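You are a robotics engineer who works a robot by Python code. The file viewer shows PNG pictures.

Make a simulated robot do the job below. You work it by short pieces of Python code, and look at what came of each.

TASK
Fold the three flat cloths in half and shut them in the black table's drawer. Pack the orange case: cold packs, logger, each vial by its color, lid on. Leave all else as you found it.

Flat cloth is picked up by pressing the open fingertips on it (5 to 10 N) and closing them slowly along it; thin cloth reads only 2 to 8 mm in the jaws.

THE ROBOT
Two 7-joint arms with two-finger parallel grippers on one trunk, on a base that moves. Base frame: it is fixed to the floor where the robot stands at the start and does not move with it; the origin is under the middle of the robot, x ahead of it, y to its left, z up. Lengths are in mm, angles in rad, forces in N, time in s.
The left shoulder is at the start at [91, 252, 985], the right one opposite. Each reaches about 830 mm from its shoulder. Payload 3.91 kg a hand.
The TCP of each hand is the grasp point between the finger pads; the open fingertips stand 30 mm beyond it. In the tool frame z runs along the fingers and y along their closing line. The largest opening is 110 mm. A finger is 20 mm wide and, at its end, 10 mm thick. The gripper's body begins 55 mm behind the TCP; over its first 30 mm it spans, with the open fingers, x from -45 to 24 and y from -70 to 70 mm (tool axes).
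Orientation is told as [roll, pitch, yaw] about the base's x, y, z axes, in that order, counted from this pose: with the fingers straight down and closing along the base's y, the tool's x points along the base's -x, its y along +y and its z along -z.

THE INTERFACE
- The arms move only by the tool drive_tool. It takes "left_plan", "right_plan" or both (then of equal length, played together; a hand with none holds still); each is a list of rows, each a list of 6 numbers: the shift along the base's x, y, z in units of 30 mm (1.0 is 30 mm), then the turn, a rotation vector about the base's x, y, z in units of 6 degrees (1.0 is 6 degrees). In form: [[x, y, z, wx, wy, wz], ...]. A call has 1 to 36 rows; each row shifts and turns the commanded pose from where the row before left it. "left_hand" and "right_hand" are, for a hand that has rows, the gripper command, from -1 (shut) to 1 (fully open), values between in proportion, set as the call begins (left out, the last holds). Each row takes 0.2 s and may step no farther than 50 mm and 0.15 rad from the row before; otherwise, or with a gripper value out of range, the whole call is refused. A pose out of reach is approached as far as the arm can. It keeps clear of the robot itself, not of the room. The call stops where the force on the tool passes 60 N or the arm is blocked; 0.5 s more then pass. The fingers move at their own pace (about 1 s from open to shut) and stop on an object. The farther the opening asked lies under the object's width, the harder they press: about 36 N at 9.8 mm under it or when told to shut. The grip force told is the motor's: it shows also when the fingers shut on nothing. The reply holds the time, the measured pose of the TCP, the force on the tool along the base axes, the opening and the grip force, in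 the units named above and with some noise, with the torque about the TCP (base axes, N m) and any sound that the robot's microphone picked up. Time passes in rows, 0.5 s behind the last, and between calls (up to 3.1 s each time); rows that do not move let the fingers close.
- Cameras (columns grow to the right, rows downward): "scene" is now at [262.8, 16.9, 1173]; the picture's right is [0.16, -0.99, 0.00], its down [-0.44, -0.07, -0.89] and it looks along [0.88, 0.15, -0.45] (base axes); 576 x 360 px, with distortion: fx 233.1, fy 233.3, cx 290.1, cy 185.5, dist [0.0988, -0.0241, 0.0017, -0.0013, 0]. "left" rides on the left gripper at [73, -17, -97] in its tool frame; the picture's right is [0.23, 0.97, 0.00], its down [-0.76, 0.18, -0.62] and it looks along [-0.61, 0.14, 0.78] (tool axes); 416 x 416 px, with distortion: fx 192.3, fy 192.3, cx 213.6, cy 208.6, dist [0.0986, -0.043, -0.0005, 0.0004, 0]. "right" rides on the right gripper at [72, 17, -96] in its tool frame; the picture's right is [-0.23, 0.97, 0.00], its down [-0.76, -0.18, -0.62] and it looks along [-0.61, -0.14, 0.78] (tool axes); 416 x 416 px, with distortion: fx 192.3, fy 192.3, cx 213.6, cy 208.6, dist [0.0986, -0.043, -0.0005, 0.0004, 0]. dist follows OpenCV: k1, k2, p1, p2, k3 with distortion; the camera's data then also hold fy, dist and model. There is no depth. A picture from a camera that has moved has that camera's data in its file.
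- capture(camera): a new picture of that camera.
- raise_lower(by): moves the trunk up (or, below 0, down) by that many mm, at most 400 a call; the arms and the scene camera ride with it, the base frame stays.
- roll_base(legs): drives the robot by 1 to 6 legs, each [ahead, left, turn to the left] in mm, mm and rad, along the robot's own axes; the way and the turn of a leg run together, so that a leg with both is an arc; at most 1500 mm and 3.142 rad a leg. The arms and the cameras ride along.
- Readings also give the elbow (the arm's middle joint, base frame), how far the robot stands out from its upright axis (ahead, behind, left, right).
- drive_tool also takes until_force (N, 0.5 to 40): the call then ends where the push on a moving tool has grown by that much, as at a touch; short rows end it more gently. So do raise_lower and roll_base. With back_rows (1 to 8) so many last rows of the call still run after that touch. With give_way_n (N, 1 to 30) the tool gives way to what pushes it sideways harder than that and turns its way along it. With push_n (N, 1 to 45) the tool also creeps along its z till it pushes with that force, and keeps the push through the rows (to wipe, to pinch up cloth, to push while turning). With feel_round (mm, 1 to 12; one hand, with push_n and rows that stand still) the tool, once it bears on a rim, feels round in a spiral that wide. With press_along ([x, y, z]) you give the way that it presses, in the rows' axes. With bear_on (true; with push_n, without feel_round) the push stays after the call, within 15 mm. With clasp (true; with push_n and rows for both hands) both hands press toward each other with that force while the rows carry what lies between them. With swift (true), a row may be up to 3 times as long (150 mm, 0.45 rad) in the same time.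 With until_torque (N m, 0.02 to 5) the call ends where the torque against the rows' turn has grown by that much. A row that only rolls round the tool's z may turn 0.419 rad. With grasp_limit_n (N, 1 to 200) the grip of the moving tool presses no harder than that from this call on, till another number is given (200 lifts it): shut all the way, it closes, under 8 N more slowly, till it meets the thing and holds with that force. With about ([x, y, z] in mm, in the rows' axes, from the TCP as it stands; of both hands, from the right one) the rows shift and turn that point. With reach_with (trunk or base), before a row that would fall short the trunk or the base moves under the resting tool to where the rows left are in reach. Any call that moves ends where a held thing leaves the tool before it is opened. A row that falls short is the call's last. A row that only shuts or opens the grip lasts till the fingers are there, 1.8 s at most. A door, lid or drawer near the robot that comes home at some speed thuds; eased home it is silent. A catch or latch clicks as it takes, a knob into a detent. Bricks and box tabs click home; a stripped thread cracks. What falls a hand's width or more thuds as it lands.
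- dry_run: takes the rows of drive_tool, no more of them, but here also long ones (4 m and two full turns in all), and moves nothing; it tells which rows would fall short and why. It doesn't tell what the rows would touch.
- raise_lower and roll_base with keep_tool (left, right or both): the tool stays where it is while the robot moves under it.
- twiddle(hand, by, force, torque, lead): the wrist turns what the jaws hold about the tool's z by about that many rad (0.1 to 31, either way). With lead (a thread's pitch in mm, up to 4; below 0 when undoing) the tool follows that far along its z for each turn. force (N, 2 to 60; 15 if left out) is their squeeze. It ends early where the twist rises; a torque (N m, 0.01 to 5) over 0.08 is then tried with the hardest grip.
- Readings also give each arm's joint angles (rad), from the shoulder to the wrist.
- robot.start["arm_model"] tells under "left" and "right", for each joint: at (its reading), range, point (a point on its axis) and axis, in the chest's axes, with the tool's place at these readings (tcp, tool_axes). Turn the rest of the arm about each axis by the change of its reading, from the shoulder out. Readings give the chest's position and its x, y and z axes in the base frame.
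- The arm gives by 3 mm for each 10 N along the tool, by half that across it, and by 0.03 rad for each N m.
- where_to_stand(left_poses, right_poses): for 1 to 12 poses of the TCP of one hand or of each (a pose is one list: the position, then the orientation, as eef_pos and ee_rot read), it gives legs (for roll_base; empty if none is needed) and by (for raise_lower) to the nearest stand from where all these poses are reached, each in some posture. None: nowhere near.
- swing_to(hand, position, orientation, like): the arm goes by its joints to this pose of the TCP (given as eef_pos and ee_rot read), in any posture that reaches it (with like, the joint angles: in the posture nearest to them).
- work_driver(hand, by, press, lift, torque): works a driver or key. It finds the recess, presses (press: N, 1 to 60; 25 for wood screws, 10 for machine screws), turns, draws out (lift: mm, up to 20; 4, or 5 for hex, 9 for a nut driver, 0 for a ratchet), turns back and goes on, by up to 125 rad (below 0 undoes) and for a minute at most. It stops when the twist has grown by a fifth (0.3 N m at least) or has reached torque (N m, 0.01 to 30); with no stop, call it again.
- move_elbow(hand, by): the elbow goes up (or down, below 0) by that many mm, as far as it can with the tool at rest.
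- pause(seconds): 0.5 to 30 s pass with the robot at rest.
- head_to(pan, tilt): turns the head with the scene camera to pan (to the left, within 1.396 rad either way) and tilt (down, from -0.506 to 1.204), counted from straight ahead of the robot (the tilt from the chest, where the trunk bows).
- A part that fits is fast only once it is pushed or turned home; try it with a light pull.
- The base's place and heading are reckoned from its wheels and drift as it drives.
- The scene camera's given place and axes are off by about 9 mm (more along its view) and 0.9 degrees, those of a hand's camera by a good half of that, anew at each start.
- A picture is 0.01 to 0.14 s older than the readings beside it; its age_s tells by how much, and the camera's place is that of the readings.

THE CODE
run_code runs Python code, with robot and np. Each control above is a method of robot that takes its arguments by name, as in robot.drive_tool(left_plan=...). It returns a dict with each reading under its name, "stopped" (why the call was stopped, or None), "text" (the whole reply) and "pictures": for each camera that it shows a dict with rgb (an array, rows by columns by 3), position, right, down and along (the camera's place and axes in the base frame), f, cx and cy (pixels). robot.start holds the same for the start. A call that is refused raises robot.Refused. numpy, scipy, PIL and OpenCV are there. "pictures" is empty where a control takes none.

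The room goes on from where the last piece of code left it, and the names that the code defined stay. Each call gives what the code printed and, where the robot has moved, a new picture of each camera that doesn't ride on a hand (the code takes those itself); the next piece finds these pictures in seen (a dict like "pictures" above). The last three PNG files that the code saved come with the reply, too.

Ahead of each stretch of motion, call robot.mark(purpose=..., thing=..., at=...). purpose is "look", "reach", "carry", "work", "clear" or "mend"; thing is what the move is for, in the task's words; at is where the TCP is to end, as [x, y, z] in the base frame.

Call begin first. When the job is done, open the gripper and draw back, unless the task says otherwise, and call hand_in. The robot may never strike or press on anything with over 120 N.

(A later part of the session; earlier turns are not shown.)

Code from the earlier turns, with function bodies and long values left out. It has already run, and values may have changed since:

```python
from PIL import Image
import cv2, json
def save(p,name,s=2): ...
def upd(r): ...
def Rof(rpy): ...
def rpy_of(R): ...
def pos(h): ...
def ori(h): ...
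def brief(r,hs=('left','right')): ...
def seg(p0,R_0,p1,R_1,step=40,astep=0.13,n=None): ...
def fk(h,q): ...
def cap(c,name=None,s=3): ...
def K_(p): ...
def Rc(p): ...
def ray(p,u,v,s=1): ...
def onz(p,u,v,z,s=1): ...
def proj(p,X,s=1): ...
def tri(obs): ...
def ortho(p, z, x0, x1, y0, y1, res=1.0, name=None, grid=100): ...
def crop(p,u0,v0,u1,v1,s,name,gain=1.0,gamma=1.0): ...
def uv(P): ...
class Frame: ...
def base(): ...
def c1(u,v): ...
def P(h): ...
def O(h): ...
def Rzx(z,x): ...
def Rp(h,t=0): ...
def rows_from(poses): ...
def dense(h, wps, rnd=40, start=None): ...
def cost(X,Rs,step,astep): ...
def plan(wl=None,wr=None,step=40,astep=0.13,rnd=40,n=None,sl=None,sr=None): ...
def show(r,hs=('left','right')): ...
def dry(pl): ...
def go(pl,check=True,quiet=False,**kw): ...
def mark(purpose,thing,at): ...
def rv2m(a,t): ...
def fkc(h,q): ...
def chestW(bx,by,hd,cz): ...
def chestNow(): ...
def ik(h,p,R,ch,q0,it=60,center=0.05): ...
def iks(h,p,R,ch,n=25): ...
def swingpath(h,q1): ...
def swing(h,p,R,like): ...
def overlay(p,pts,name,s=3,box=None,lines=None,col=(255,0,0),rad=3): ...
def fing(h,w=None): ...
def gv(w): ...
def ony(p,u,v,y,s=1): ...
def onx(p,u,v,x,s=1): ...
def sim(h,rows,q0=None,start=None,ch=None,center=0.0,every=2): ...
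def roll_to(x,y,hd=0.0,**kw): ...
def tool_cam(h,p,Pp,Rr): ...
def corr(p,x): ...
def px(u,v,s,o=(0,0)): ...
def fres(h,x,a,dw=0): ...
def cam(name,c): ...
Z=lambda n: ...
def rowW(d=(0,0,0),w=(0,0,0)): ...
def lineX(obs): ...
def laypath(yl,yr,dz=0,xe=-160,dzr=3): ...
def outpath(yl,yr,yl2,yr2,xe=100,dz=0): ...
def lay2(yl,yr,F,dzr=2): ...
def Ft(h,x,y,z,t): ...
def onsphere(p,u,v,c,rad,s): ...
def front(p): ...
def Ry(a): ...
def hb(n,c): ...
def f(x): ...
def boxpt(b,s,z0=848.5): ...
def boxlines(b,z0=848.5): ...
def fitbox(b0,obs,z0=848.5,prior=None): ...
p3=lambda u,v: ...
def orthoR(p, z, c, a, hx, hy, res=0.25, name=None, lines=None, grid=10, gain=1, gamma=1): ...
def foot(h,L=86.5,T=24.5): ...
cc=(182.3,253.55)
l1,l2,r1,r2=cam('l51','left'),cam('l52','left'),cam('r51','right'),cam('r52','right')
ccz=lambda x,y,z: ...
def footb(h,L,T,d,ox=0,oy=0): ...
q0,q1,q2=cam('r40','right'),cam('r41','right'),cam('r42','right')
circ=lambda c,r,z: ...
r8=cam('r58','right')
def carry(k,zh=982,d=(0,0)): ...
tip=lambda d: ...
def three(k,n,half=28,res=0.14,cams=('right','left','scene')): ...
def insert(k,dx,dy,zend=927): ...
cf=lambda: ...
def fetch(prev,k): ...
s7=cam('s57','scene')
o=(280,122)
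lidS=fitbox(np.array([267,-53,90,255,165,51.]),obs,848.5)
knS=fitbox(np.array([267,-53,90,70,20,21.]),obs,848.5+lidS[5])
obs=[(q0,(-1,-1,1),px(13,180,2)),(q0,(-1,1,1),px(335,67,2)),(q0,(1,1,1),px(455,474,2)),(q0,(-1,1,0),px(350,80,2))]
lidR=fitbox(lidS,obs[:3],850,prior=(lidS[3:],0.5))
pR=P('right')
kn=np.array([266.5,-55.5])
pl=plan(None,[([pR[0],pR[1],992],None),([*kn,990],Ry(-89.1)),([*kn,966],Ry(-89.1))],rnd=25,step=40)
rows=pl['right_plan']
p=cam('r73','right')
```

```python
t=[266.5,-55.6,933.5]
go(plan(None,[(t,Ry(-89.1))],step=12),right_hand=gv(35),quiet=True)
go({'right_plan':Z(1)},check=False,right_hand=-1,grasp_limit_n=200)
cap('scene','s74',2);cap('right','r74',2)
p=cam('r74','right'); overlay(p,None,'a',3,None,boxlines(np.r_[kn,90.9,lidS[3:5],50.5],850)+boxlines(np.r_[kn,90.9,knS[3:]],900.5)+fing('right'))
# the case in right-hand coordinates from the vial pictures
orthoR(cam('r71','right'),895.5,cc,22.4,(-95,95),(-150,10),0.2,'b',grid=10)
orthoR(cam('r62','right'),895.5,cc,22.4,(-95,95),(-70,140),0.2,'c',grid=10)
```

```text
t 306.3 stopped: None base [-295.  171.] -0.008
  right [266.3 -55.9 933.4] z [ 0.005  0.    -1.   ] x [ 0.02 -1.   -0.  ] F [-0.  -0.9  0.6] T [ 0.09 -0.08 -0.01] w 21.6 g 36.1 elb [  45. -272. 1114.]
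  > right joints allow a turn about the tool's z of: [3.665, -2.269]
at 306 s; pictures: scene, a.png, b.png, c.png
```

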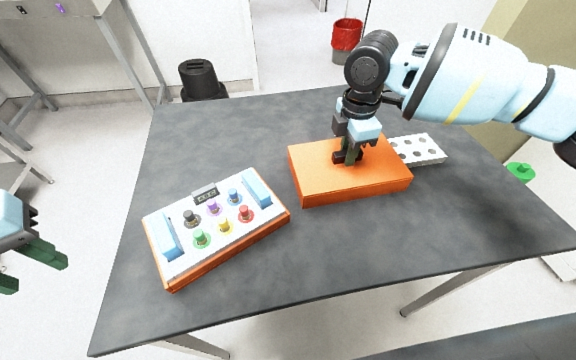

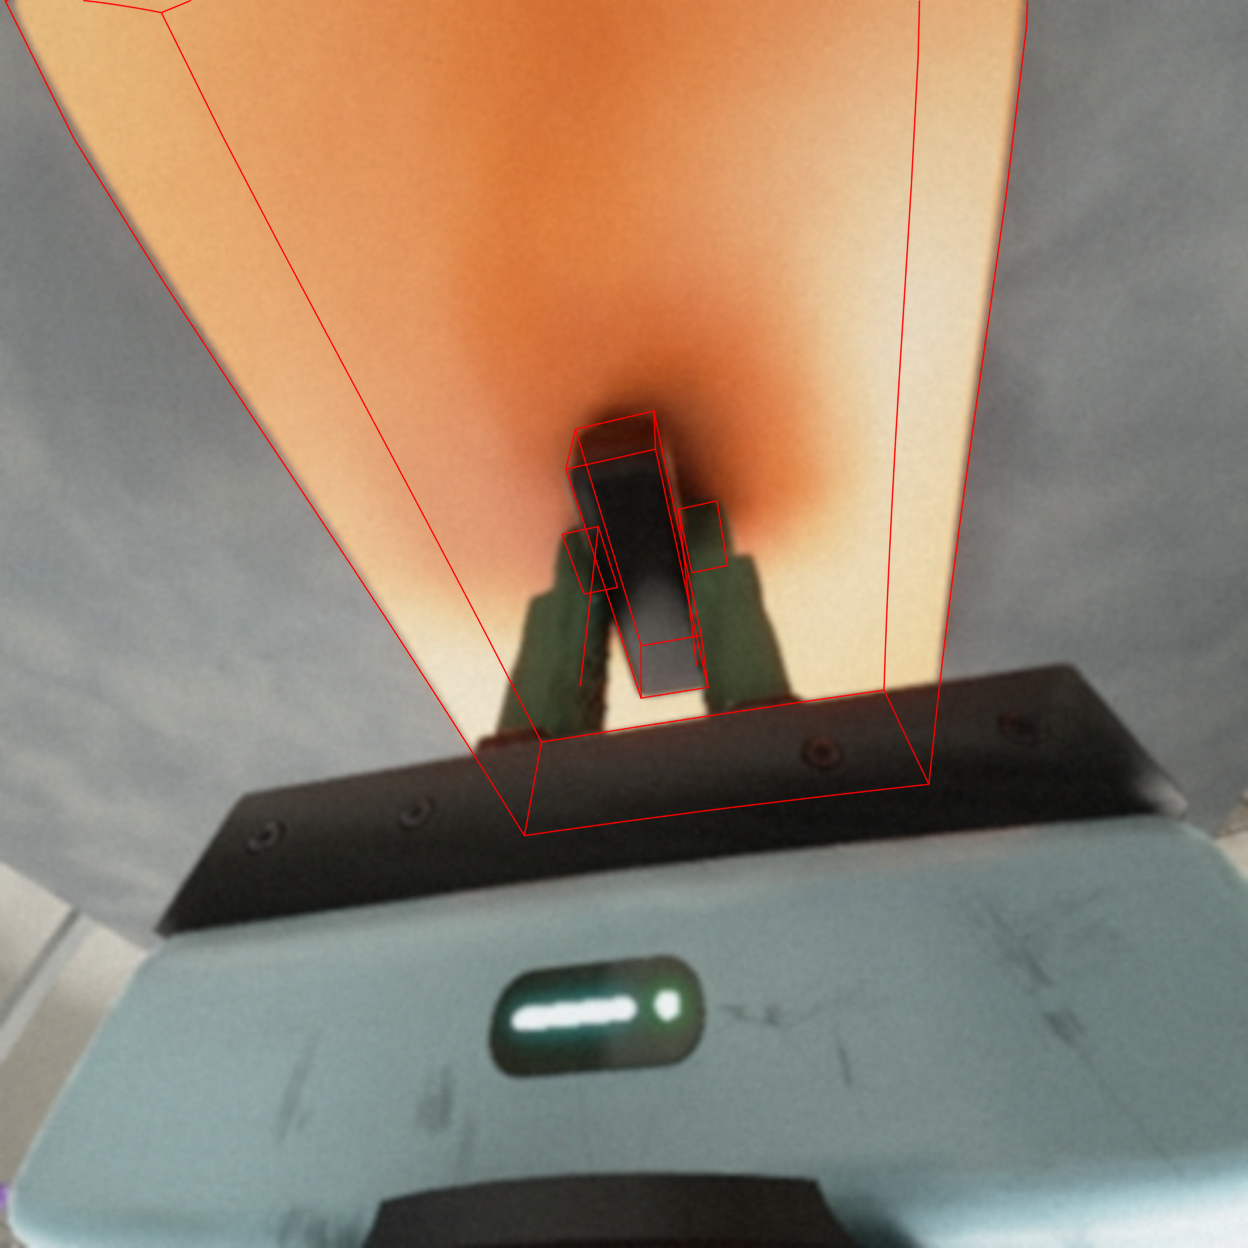

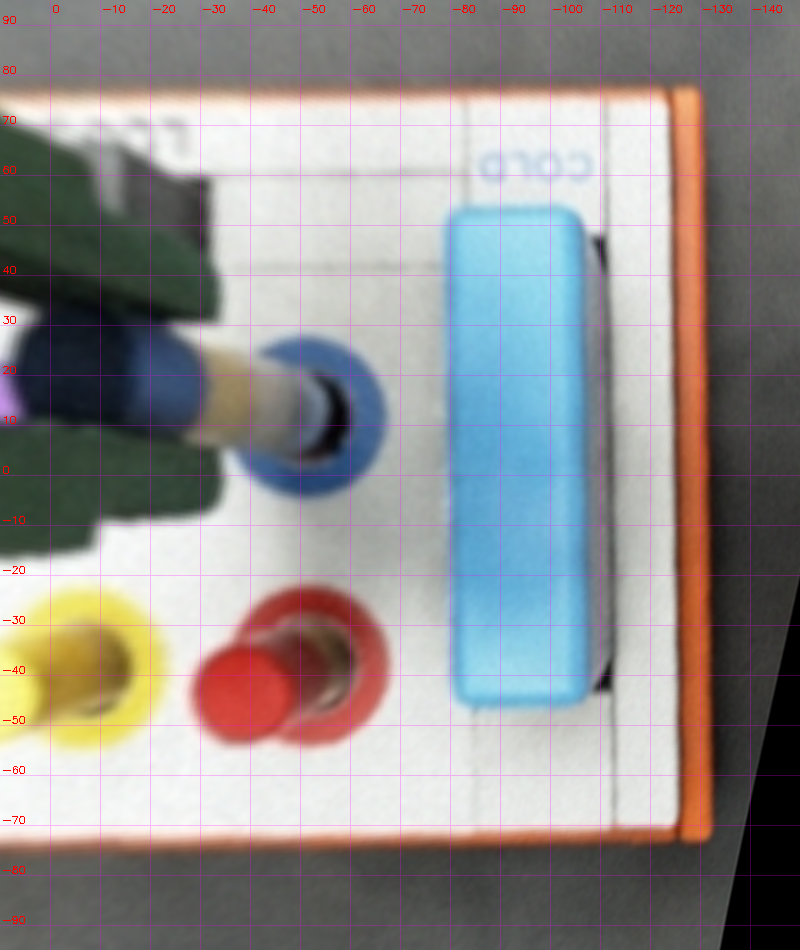

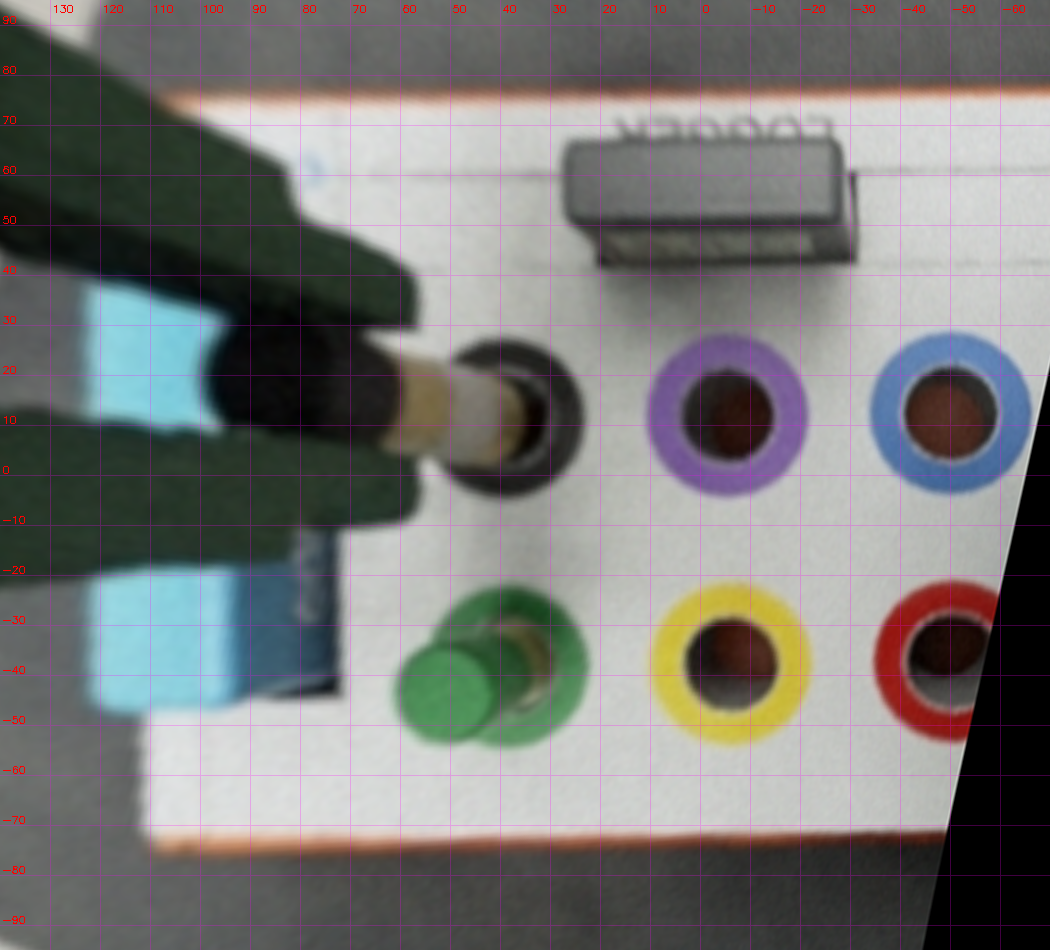

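```python
t=ccz(1.8,-5.7,986); pR=P('right')
mark('carry','lid',[t[0],t[1],966])
pl=plan(None,[([pR[0],pR[1],1035],None),([t[0],t[1],1035],Ry(-66.8)),([t[0],t[1],1008],Ry(-66.8))],rnd=25,step=35)
pl['right_plan']+=[rowW([0,0,-d],[0,0,0]) for d in(10,12)]
print(len(pl['right_plan'])); go(pl); print(cf())
cap('scene','s75',2);cap('left','l75',2);cap('right','r75',2)
```

```text
15
t 309.7 stopped: None base [-295.  171.] -0.008
  right [186.4 249.4 986.2] z [-0.01  0.   -1.  ] x [ 0.387 -0.922 -0.004] F [ 0.2 -0.4 -1.9] T [0.05 0.03 0.01] w 21.6 g 36.0 elb [ 104.  -47. 1149.]
  > right joints allow a turn about the tool's z of: [3.665, -2.269]
[  2.2  -5.4 986.2]
at 310 s; pictures: scene, s75.png, l75.png, r75.png
```

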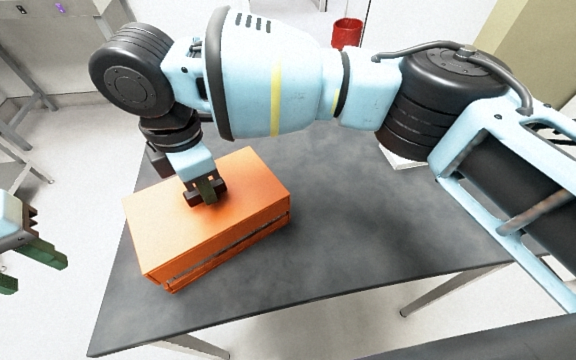

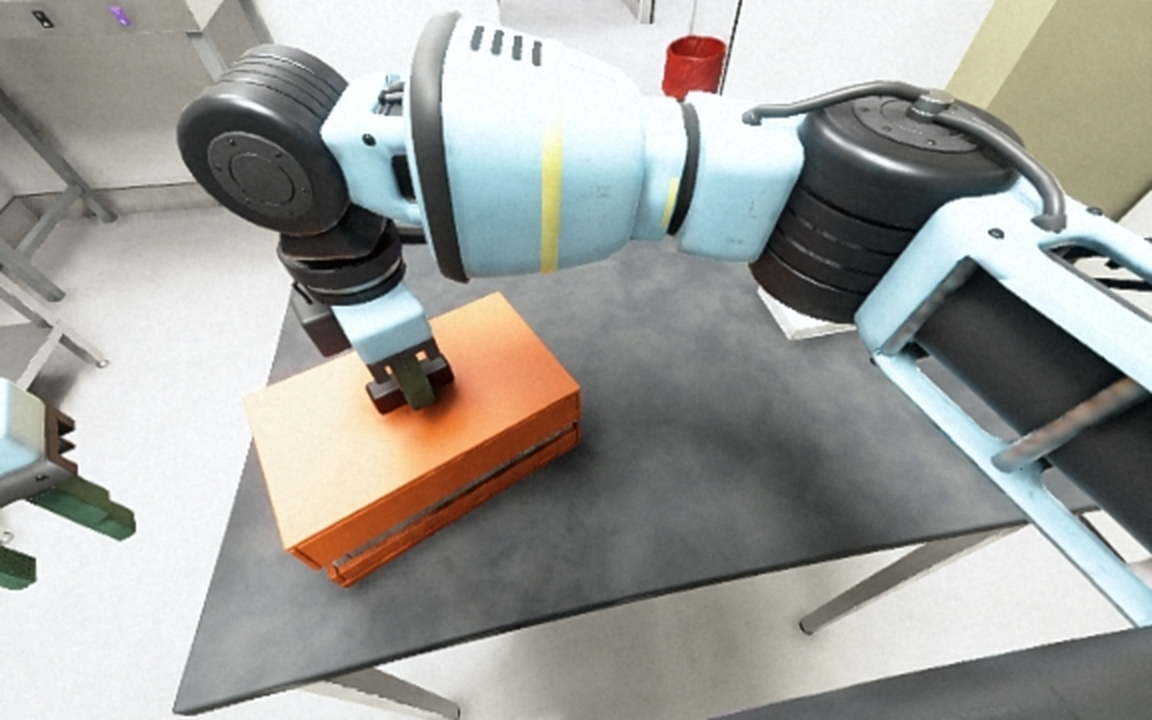

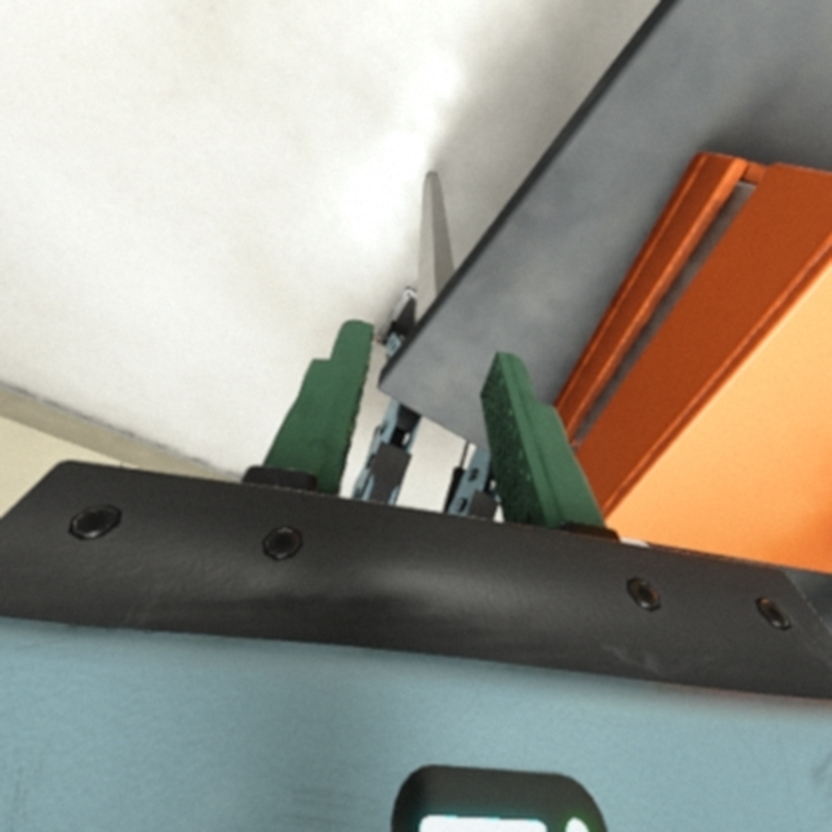

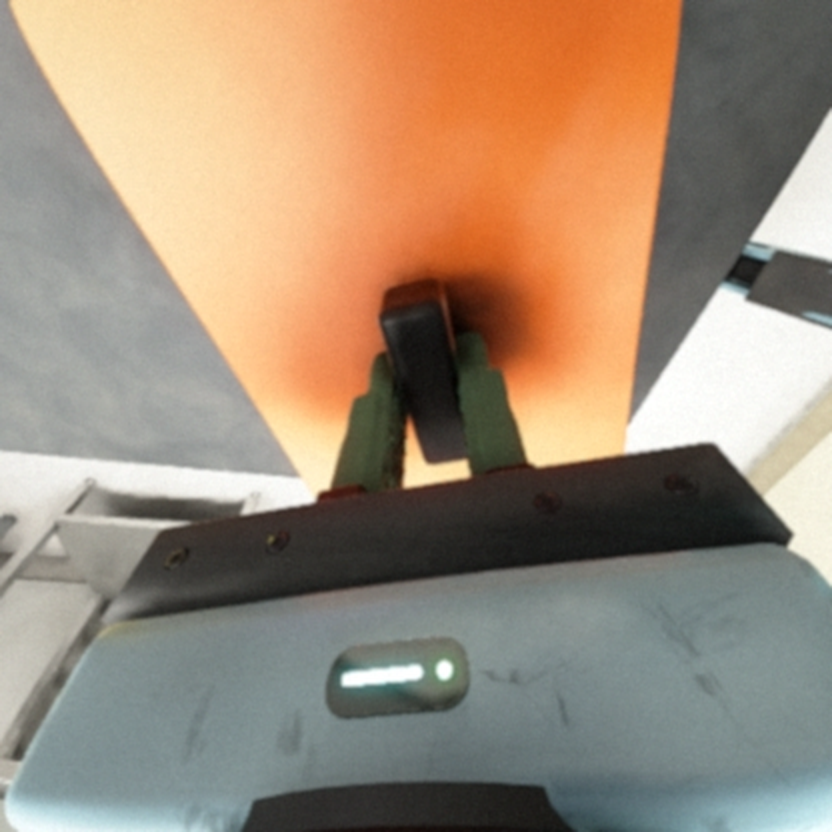

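```python
sL=cam('s75','scene'); lL=cam('l75','left')
crop(sL,115,138,300,300,6,'a',1.2,0.8); crop(lL,265,60,416,270,6,'b',1.2,0.8)
# rectify the vertical near face and left face
def face(p,org,du,ulim,zlim,res,name,gain=1.3,gamma=0.8):
    us=np.arange(*ulim,res); zs=np.arange(zlim[1],zlim[0],-res); U,Zz=np.meshgrid(us,zs)
    Q=np.array(org)[None,:]*[1,1,0]+U.ravel()[:,None]*du+Zz.ravel()[:,None]*np.array([0,0,1.])
    uv=proj(p,Q).astype(np.float32); im=cv2.remap(p['rgb'],uv[:,0].reshape(U.shape),uv[:,1].reshape(U.shape),cv2.INTER_CUBIC)
    im=np.ascontiguousarray((np.clip(im/255*gain,0,1)**gamma*255).astype(np.uint8)); ov=im.copy()
    for u in np.arange(np.ceil(ulim[0]/10)*10,ulim[1],10): x=int(round((u-ulim[0])/res)); cv2.line(ov,(x,0),(x,im.shape[0]),(0,255,255),1)
    for z in np.arange(np.ceil(zlim[0]/10)*10,zlim[1],10): y=int(round((zlim[1]-z)/res)); cv2.line(ov,(0,y),(im.shape[1],y),(0,255,255),1)
    im=cv2.addWeighted(ov,0.25,im,0.75,0)
    for u in np.arange(np.ceil(ulim[0]/20)*20,ulim[1],20): cv2.putText(im,str(int(u)),(int((u-ulim[0])/res)+2,12),0,0.35,(0,0,255),1)
    for z in np.arange(np.ceil(zlim[0]/10)*10,zlim[1],10): cv2.putText(im,str(int(z)),(2,int((zlim[1]-z)/res)-2),0,0.35,(0,0,255),1)
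    return im
a2=np.radians(23.1); e1=np.array([np.cos(a2),np.sin(a2),0]); e2=np.array([-np.sin(a2),np.cos(a2),0])
cS=ccz(0,0.5,0)
i1=face(sL,cS-81.5*e1,-e2,(-145,145),(835,965),0.25,None)
i2=face(lL,cS+127*e2,-e1,(-145,145),(835,965),0.25,None)
Image.fromarray(np.vstack([i1,i2])).save('c.png')
```

```text
at 310 s; pictures: a.png, b.png, c.png
```

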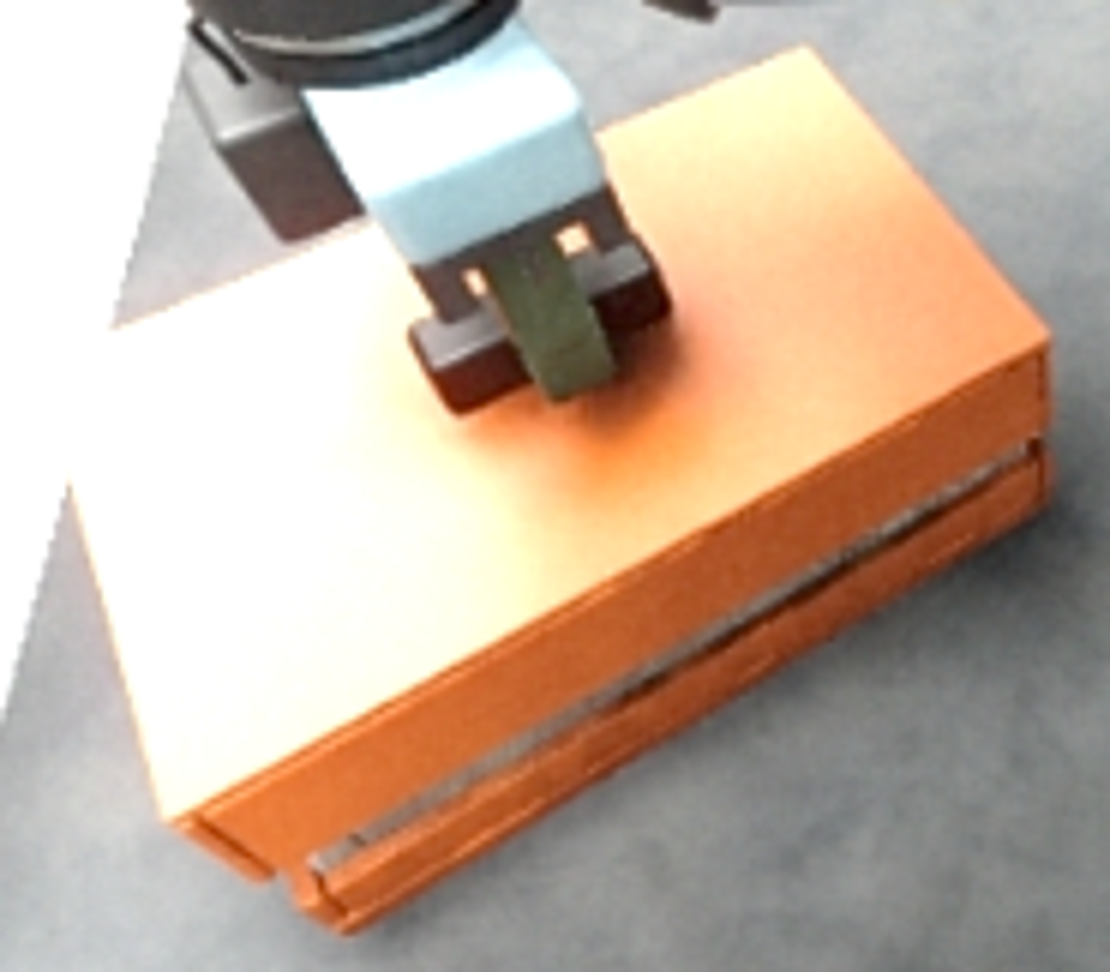

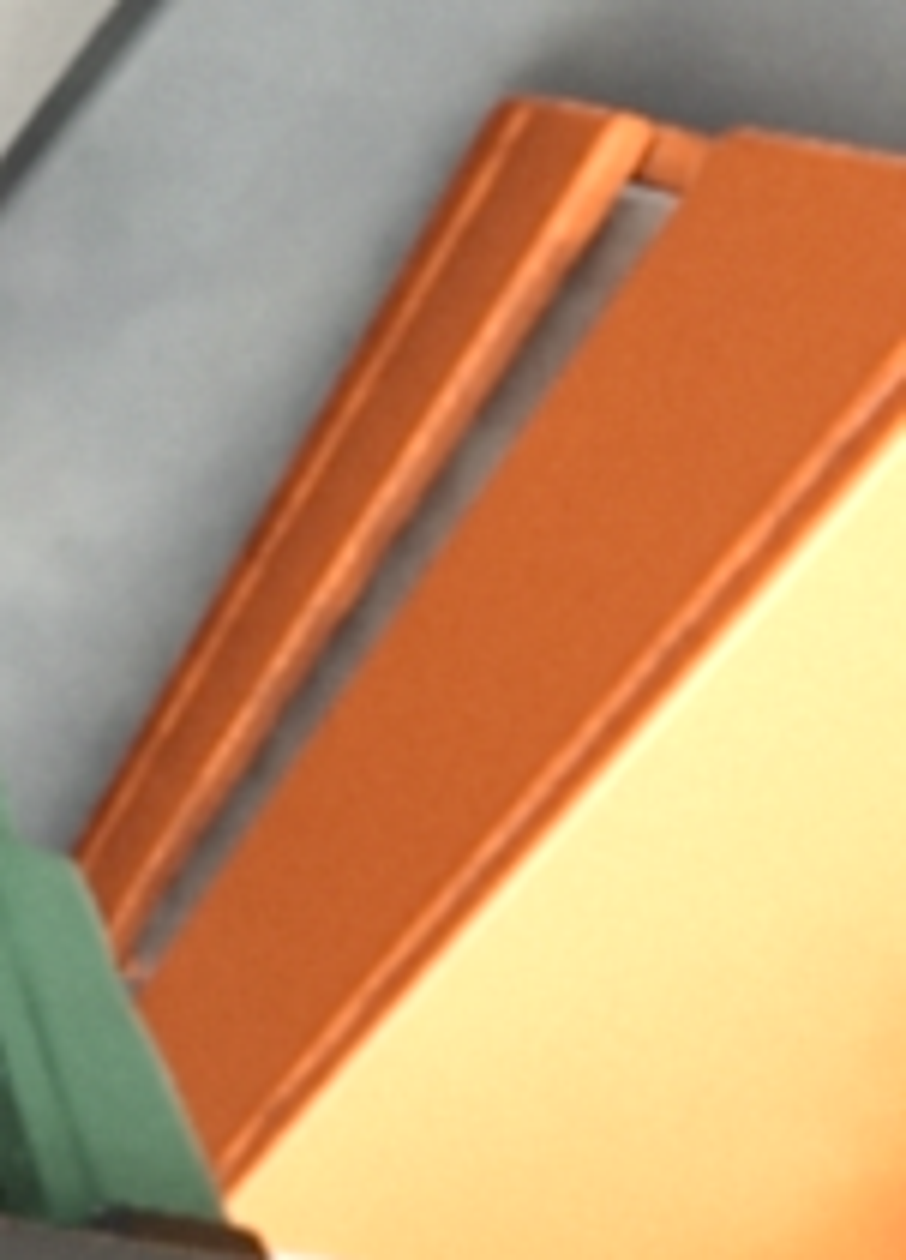

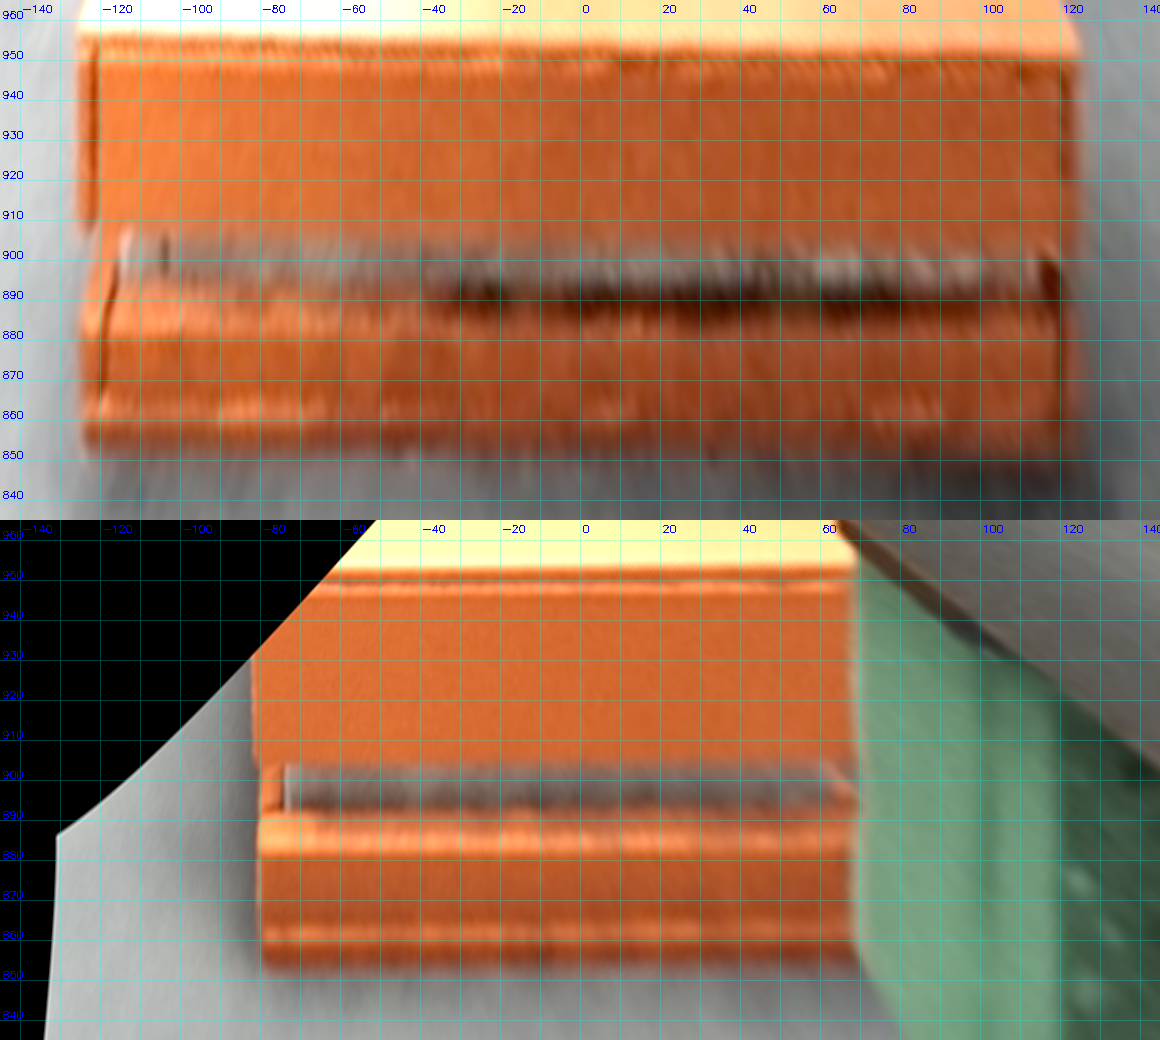

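```python
pR=P('right'); mark('work','lid',[pR[0],pR[1],964])
r=go({'right_plan':[rowW([0,0,-5],[0,0,0])]*6},until_force=8); print(cf()); print(r['text'])
cap('scene','s76',2);cap('left','l76',2)
def faces(n):
    i1=face(cam('s'+n,'scene'),cS-81.5*e1,-e2,(-145,145),(835,965),0.25,None)
    i2=face(cam('l'+n,'left'),cS+127*e2,-e1,(-145,145),(835,965),0.25,None)
    Image.fromarray(np.vstack([i1,i2])).save('c.png')
faces('76')
```

```text
t 311.5 stopped: stopped in row 6 (right hand): the force on the tool changed by as much as was asked; the commanded pose now lies on the row's line, as far along as the tool got base [-295.  171.] -0.008
  right [186.5 249.2 967.1] z [ 0.001  0.005 -1.   ] x [ 0.386 -0.923 -0.004] F [-0.3 -0.2  0.7] T [ 0.03 -0.11 -0.01] w 21.6 g 36.0 elb [ 104.  -49. 1137.]
  > right joints allow a turn about the tool's z of: [3.491, -2.269]
  > stopped in row 6 (right hand): the force on the tool changed by as much as was asked; the commanded pose now lies on the row's line, as far along as the tool got
[  2.3  -5.7 967.1]
time_s: 311.5
left_eef_pos: [382.1, 545.0, 985.0]
left_ee_rot: [0.0, -0.007, -2.508]
left_contact_force: [-0.1, 0.2, 0.3]
left_torque: [-0.01, -0.01, 0.0]
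left_width: 42.4
left_gripper_force: 0.0
left_joint angles: [2.124, 1.229, -1.545, 2.274, 1.672, -1.635, -1.682]
left_elbow: [154.1, 751.0, 1151.8]
right_eef_pos: [524.5, 349.8, 967.1]
right_ee_rot: [-0.003, -0.004, 2.197]
right_contact_force: [-0.2, -0.3, 0.7]
right_torque: [0.05, -0.1, -0.01]
right_width: 21.6
right_gripper_force: 36.0
right_joint angles: [2.023, -0.019, -1.499, 1.389, 1.545, -1.634, -0.567]
right_elbow: [512.2, 41.0, 1137.0]
right joints allow a turn about the tool's z of: [3.491, -2.269]
trunk travel left (down, up): [-402.0, 112.0]
robot x, y, heading: [73.2, 164.3, 0.222]
stands out: [540.0, 290.0, 620.0, 310.0]
chest position: [123.1, 174.5, 1147.9]
chest axes: [[0.8722, 0.1977, -0.4473], [-0.2211, 0.9753, 0.0], [0.4363, 0.0989, 0.8944]]
head pan, tilt: [-0.202, 0.899]
stopped in row 6 (right hand): the force on the tool changed by as much as was asked; the commanded pose now lies on the row's line, as far along as the tool got
at 311 s; pictures: scene, s76.png, l76.png, c.png
```

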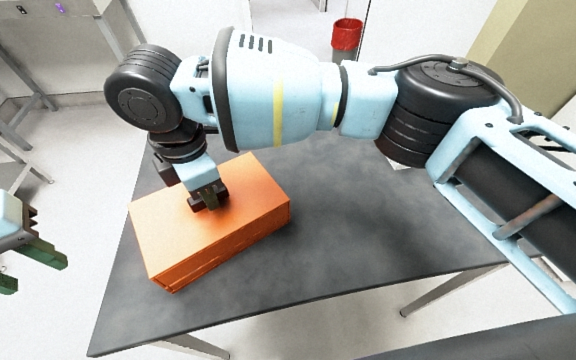

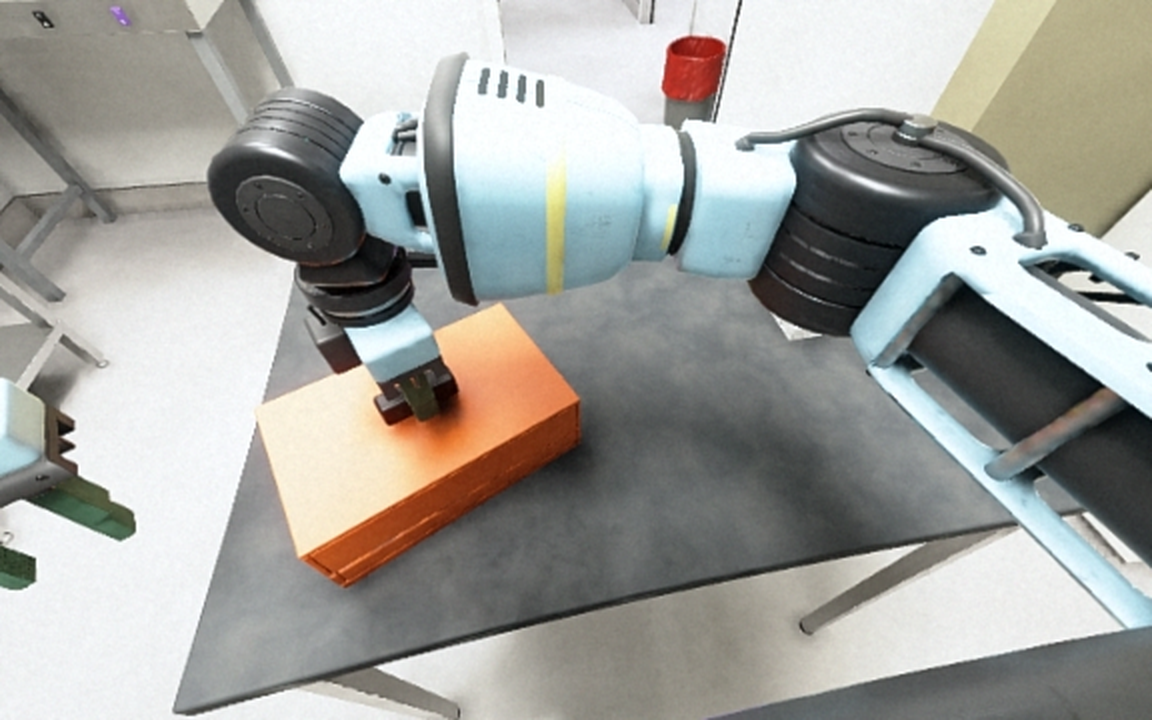

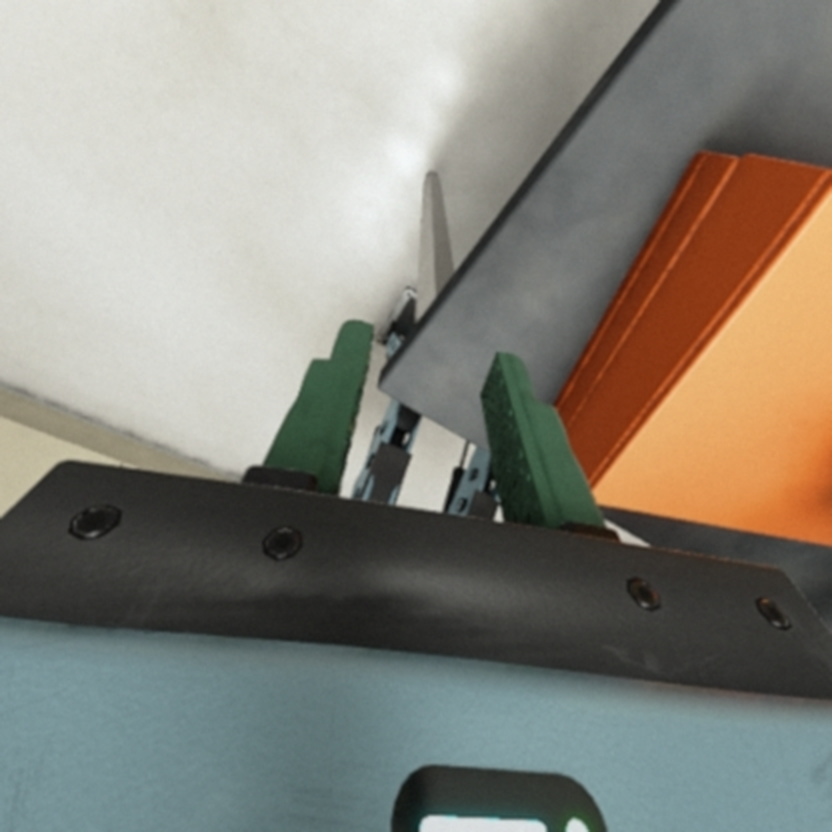

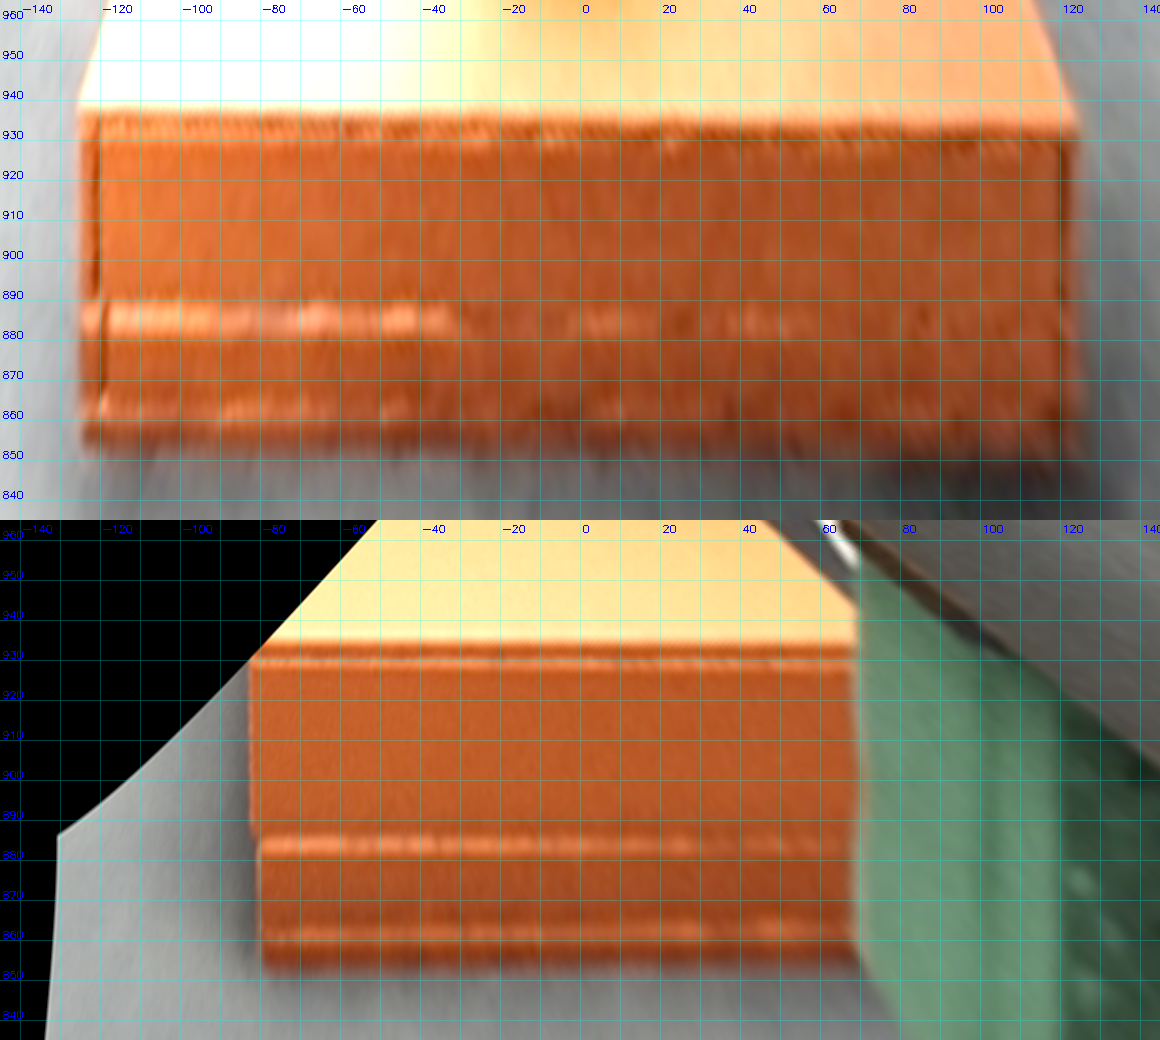

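```python
pR=P('right'); mark('work','lid',[pR[0],pR[1],965])
rows=[rowW(-0.7*e1+[0,0,-2],[0,0,0])]+[rowW([0,0,-2],[0,0,0])]*10
r=go({'right_plan':rows},until_force=38); print(cf()); print([l for l in r['text'].split('\n') if 'left' not in l])
cap('scene','s77',2);cap('left','l77',2); faces('77')
```

```text
t 314.2 stopped: stopped in row 11 (right hand): the force on the tool changed by as much as was asked; the commanded pose now lies on the row's line, as far along as the tool got base [-295.  171.] -0.008
  right [186.6 249.3 967.1] z [ 0.003  0.006 -1.   ] x [ 0.388 -0.922 -0.004] F [ 1.3 -0.1  1.4] T [ 0.05  0.09 -0.01] w 21.6 g 35.4 elb [ 104.  -49. 1135.]
  > right joints allow a turn about the tool's z of: [3.491, -2.269]
  > stopped in row 11 (right hand): the force on the tool changed by as much as was asked; the commanded pose now lies on the row's line, as far along as the tool got
[  2.3  -5.6 967.1]
['time_s: 314.2', 'right_eef_pos: [524.5, 349.9, 967.1]', 'right_ee_rot: [-0.005, -0.004, 2.199]', 'right_contact_force: [1.3, 0.2, 1.4]', 'right_torque: [0.03, 0.1, -0.01]', 'right_width: 21.6', 'right_gripper_force: 35.4', 'right_joint angles: [2.016, -0.019, -1.492, 1.388, 1.536, -1.641, -0.571]', 'right_elbow: [511.9, 41.0, 1134.9]', "right joints allow a turn about the tool's z of: [3.491, -2.269]", 'robot x, y, heading: [73.2, 164.3, 0.222]', 'stands out: [540.0, 290.0, 620.0, 310.0]', 'chest position: [122.9, 174.2, 1147.5]', 'chest axes: [[0.8722, 0.1978, -0.4474], [-0.2211, 0.9752, 0.0001], [0.4363, 0.0989, 0.8943]]', 'head pan, tilt: [-0.202, 0.899]', "stopped in row 11 (right hand): the force on the tool changed by as much as was asked; the commanded pose now lies on the row's line, as far along as the tool got"]
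at 314 s; pictures: scene, s77.png, l77.png, c.png
```

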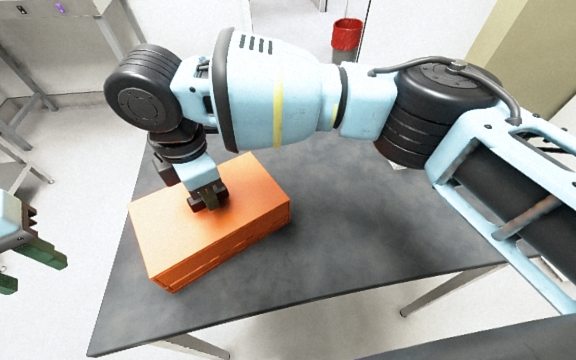

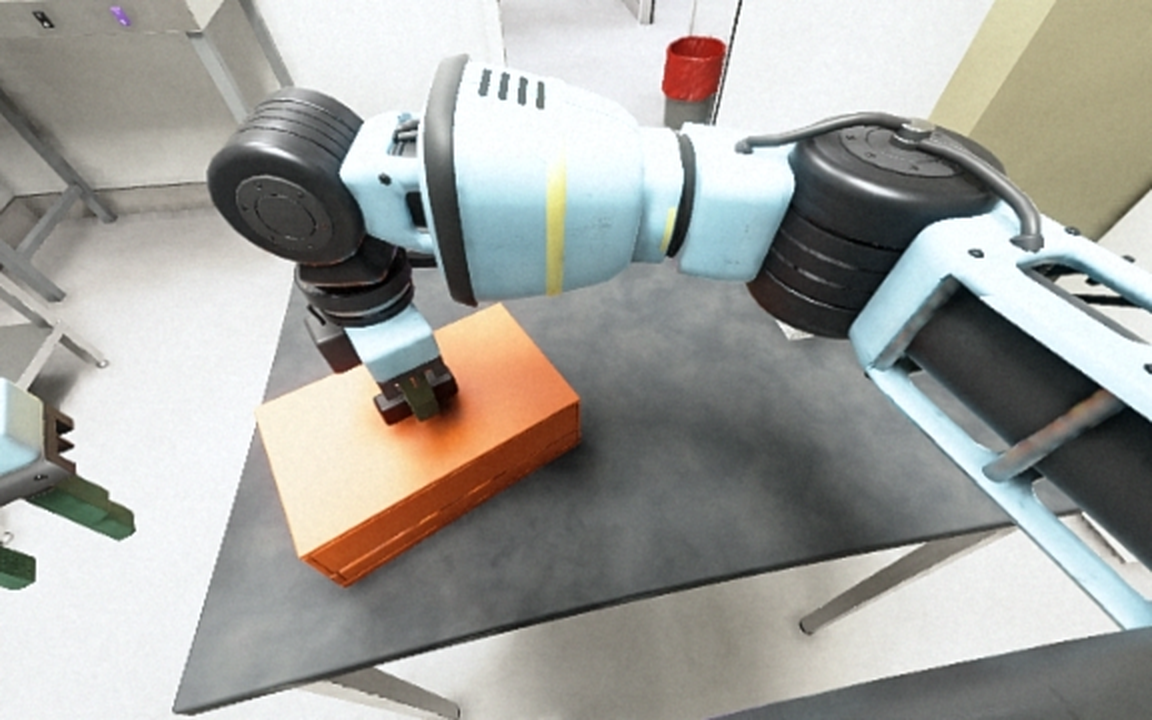

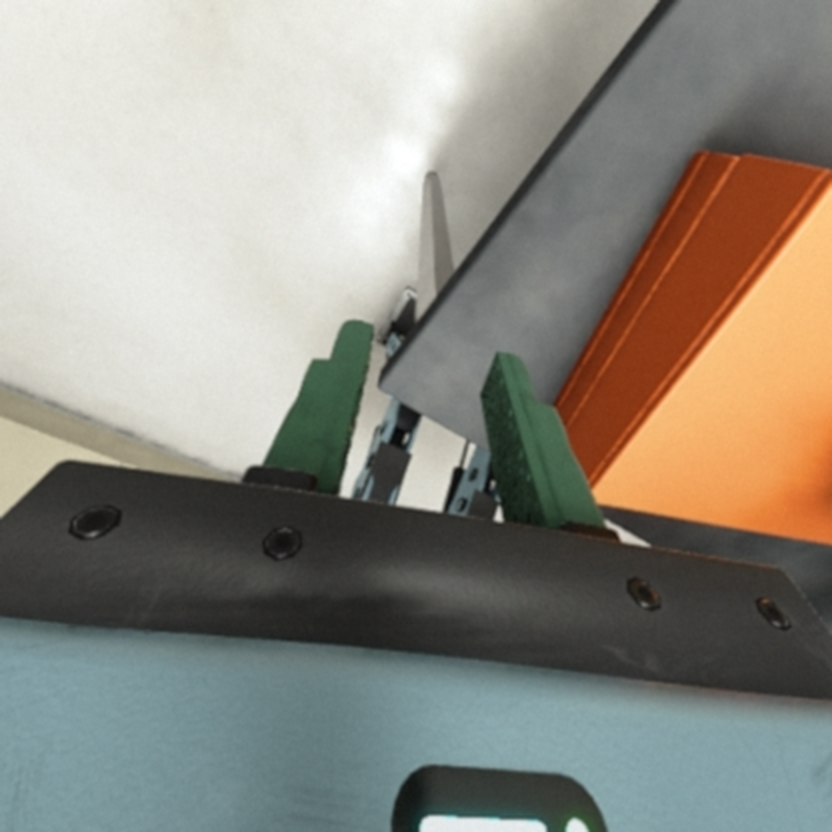

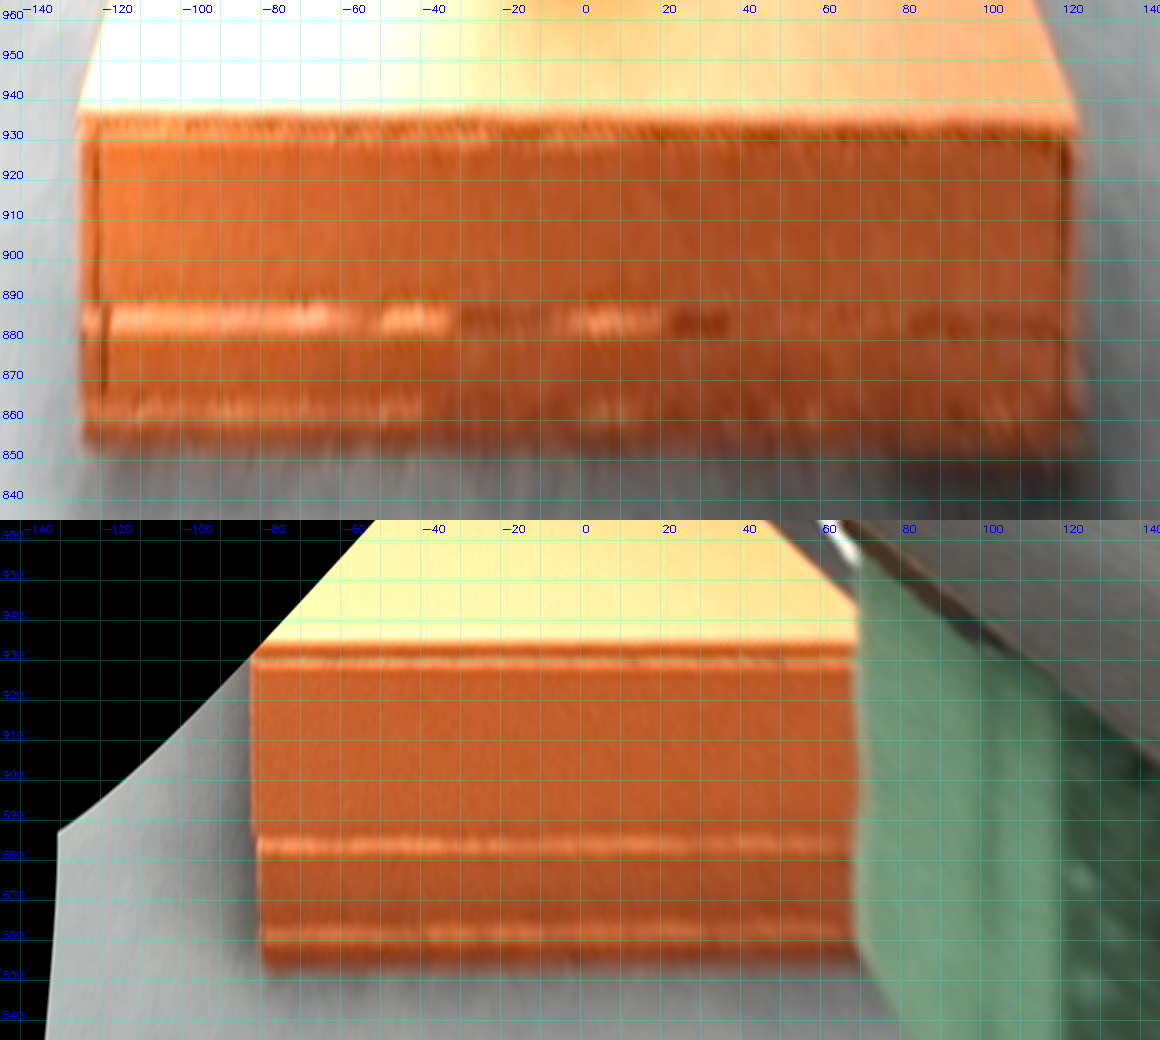

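```python
pR=P('right'); mark('work','lid',[pR[0],pR[1],pR[2]+3])
r=go({'right_plan':[rowW([0,0,1.7],[0,0,0])]*2+Z(2)}); print(cf()); print([l for l in r['text'].split('\n') if 'left' not in l][2:5],r['text'].split('\n')[-1])
cap('scene','s78',2);cap('left','l78',2); faces('78')
```

```text
t 315.2 stopped: None base [-295.  171.] -0.008
  right [185.9 248.7 970. ] z [-0.007 -0.001 -1.   ] x [ 0.388 -0.922 -0.002] F [ 0.9 -0.  -2. ] T [0.02 0.11 0.01] w 21.6 g 35.7 elb [ 104.  -48. 1136.]
  > right joints allow a turn about the tool's z of: [3.491, -2.269]
[  1.5  -5.9 970. ]
['right_ee_rot: [0.007, -0.002, 2.199]', 'right_contact_force: [0.9, 0.2, -2.0]', 'right_mean force: [0.57, -0.04, -1.91]'] head pan, tilt: [-0.202, 0.899]
at 315 s; pictures: scene, s78.png, l78.png, c.png
```

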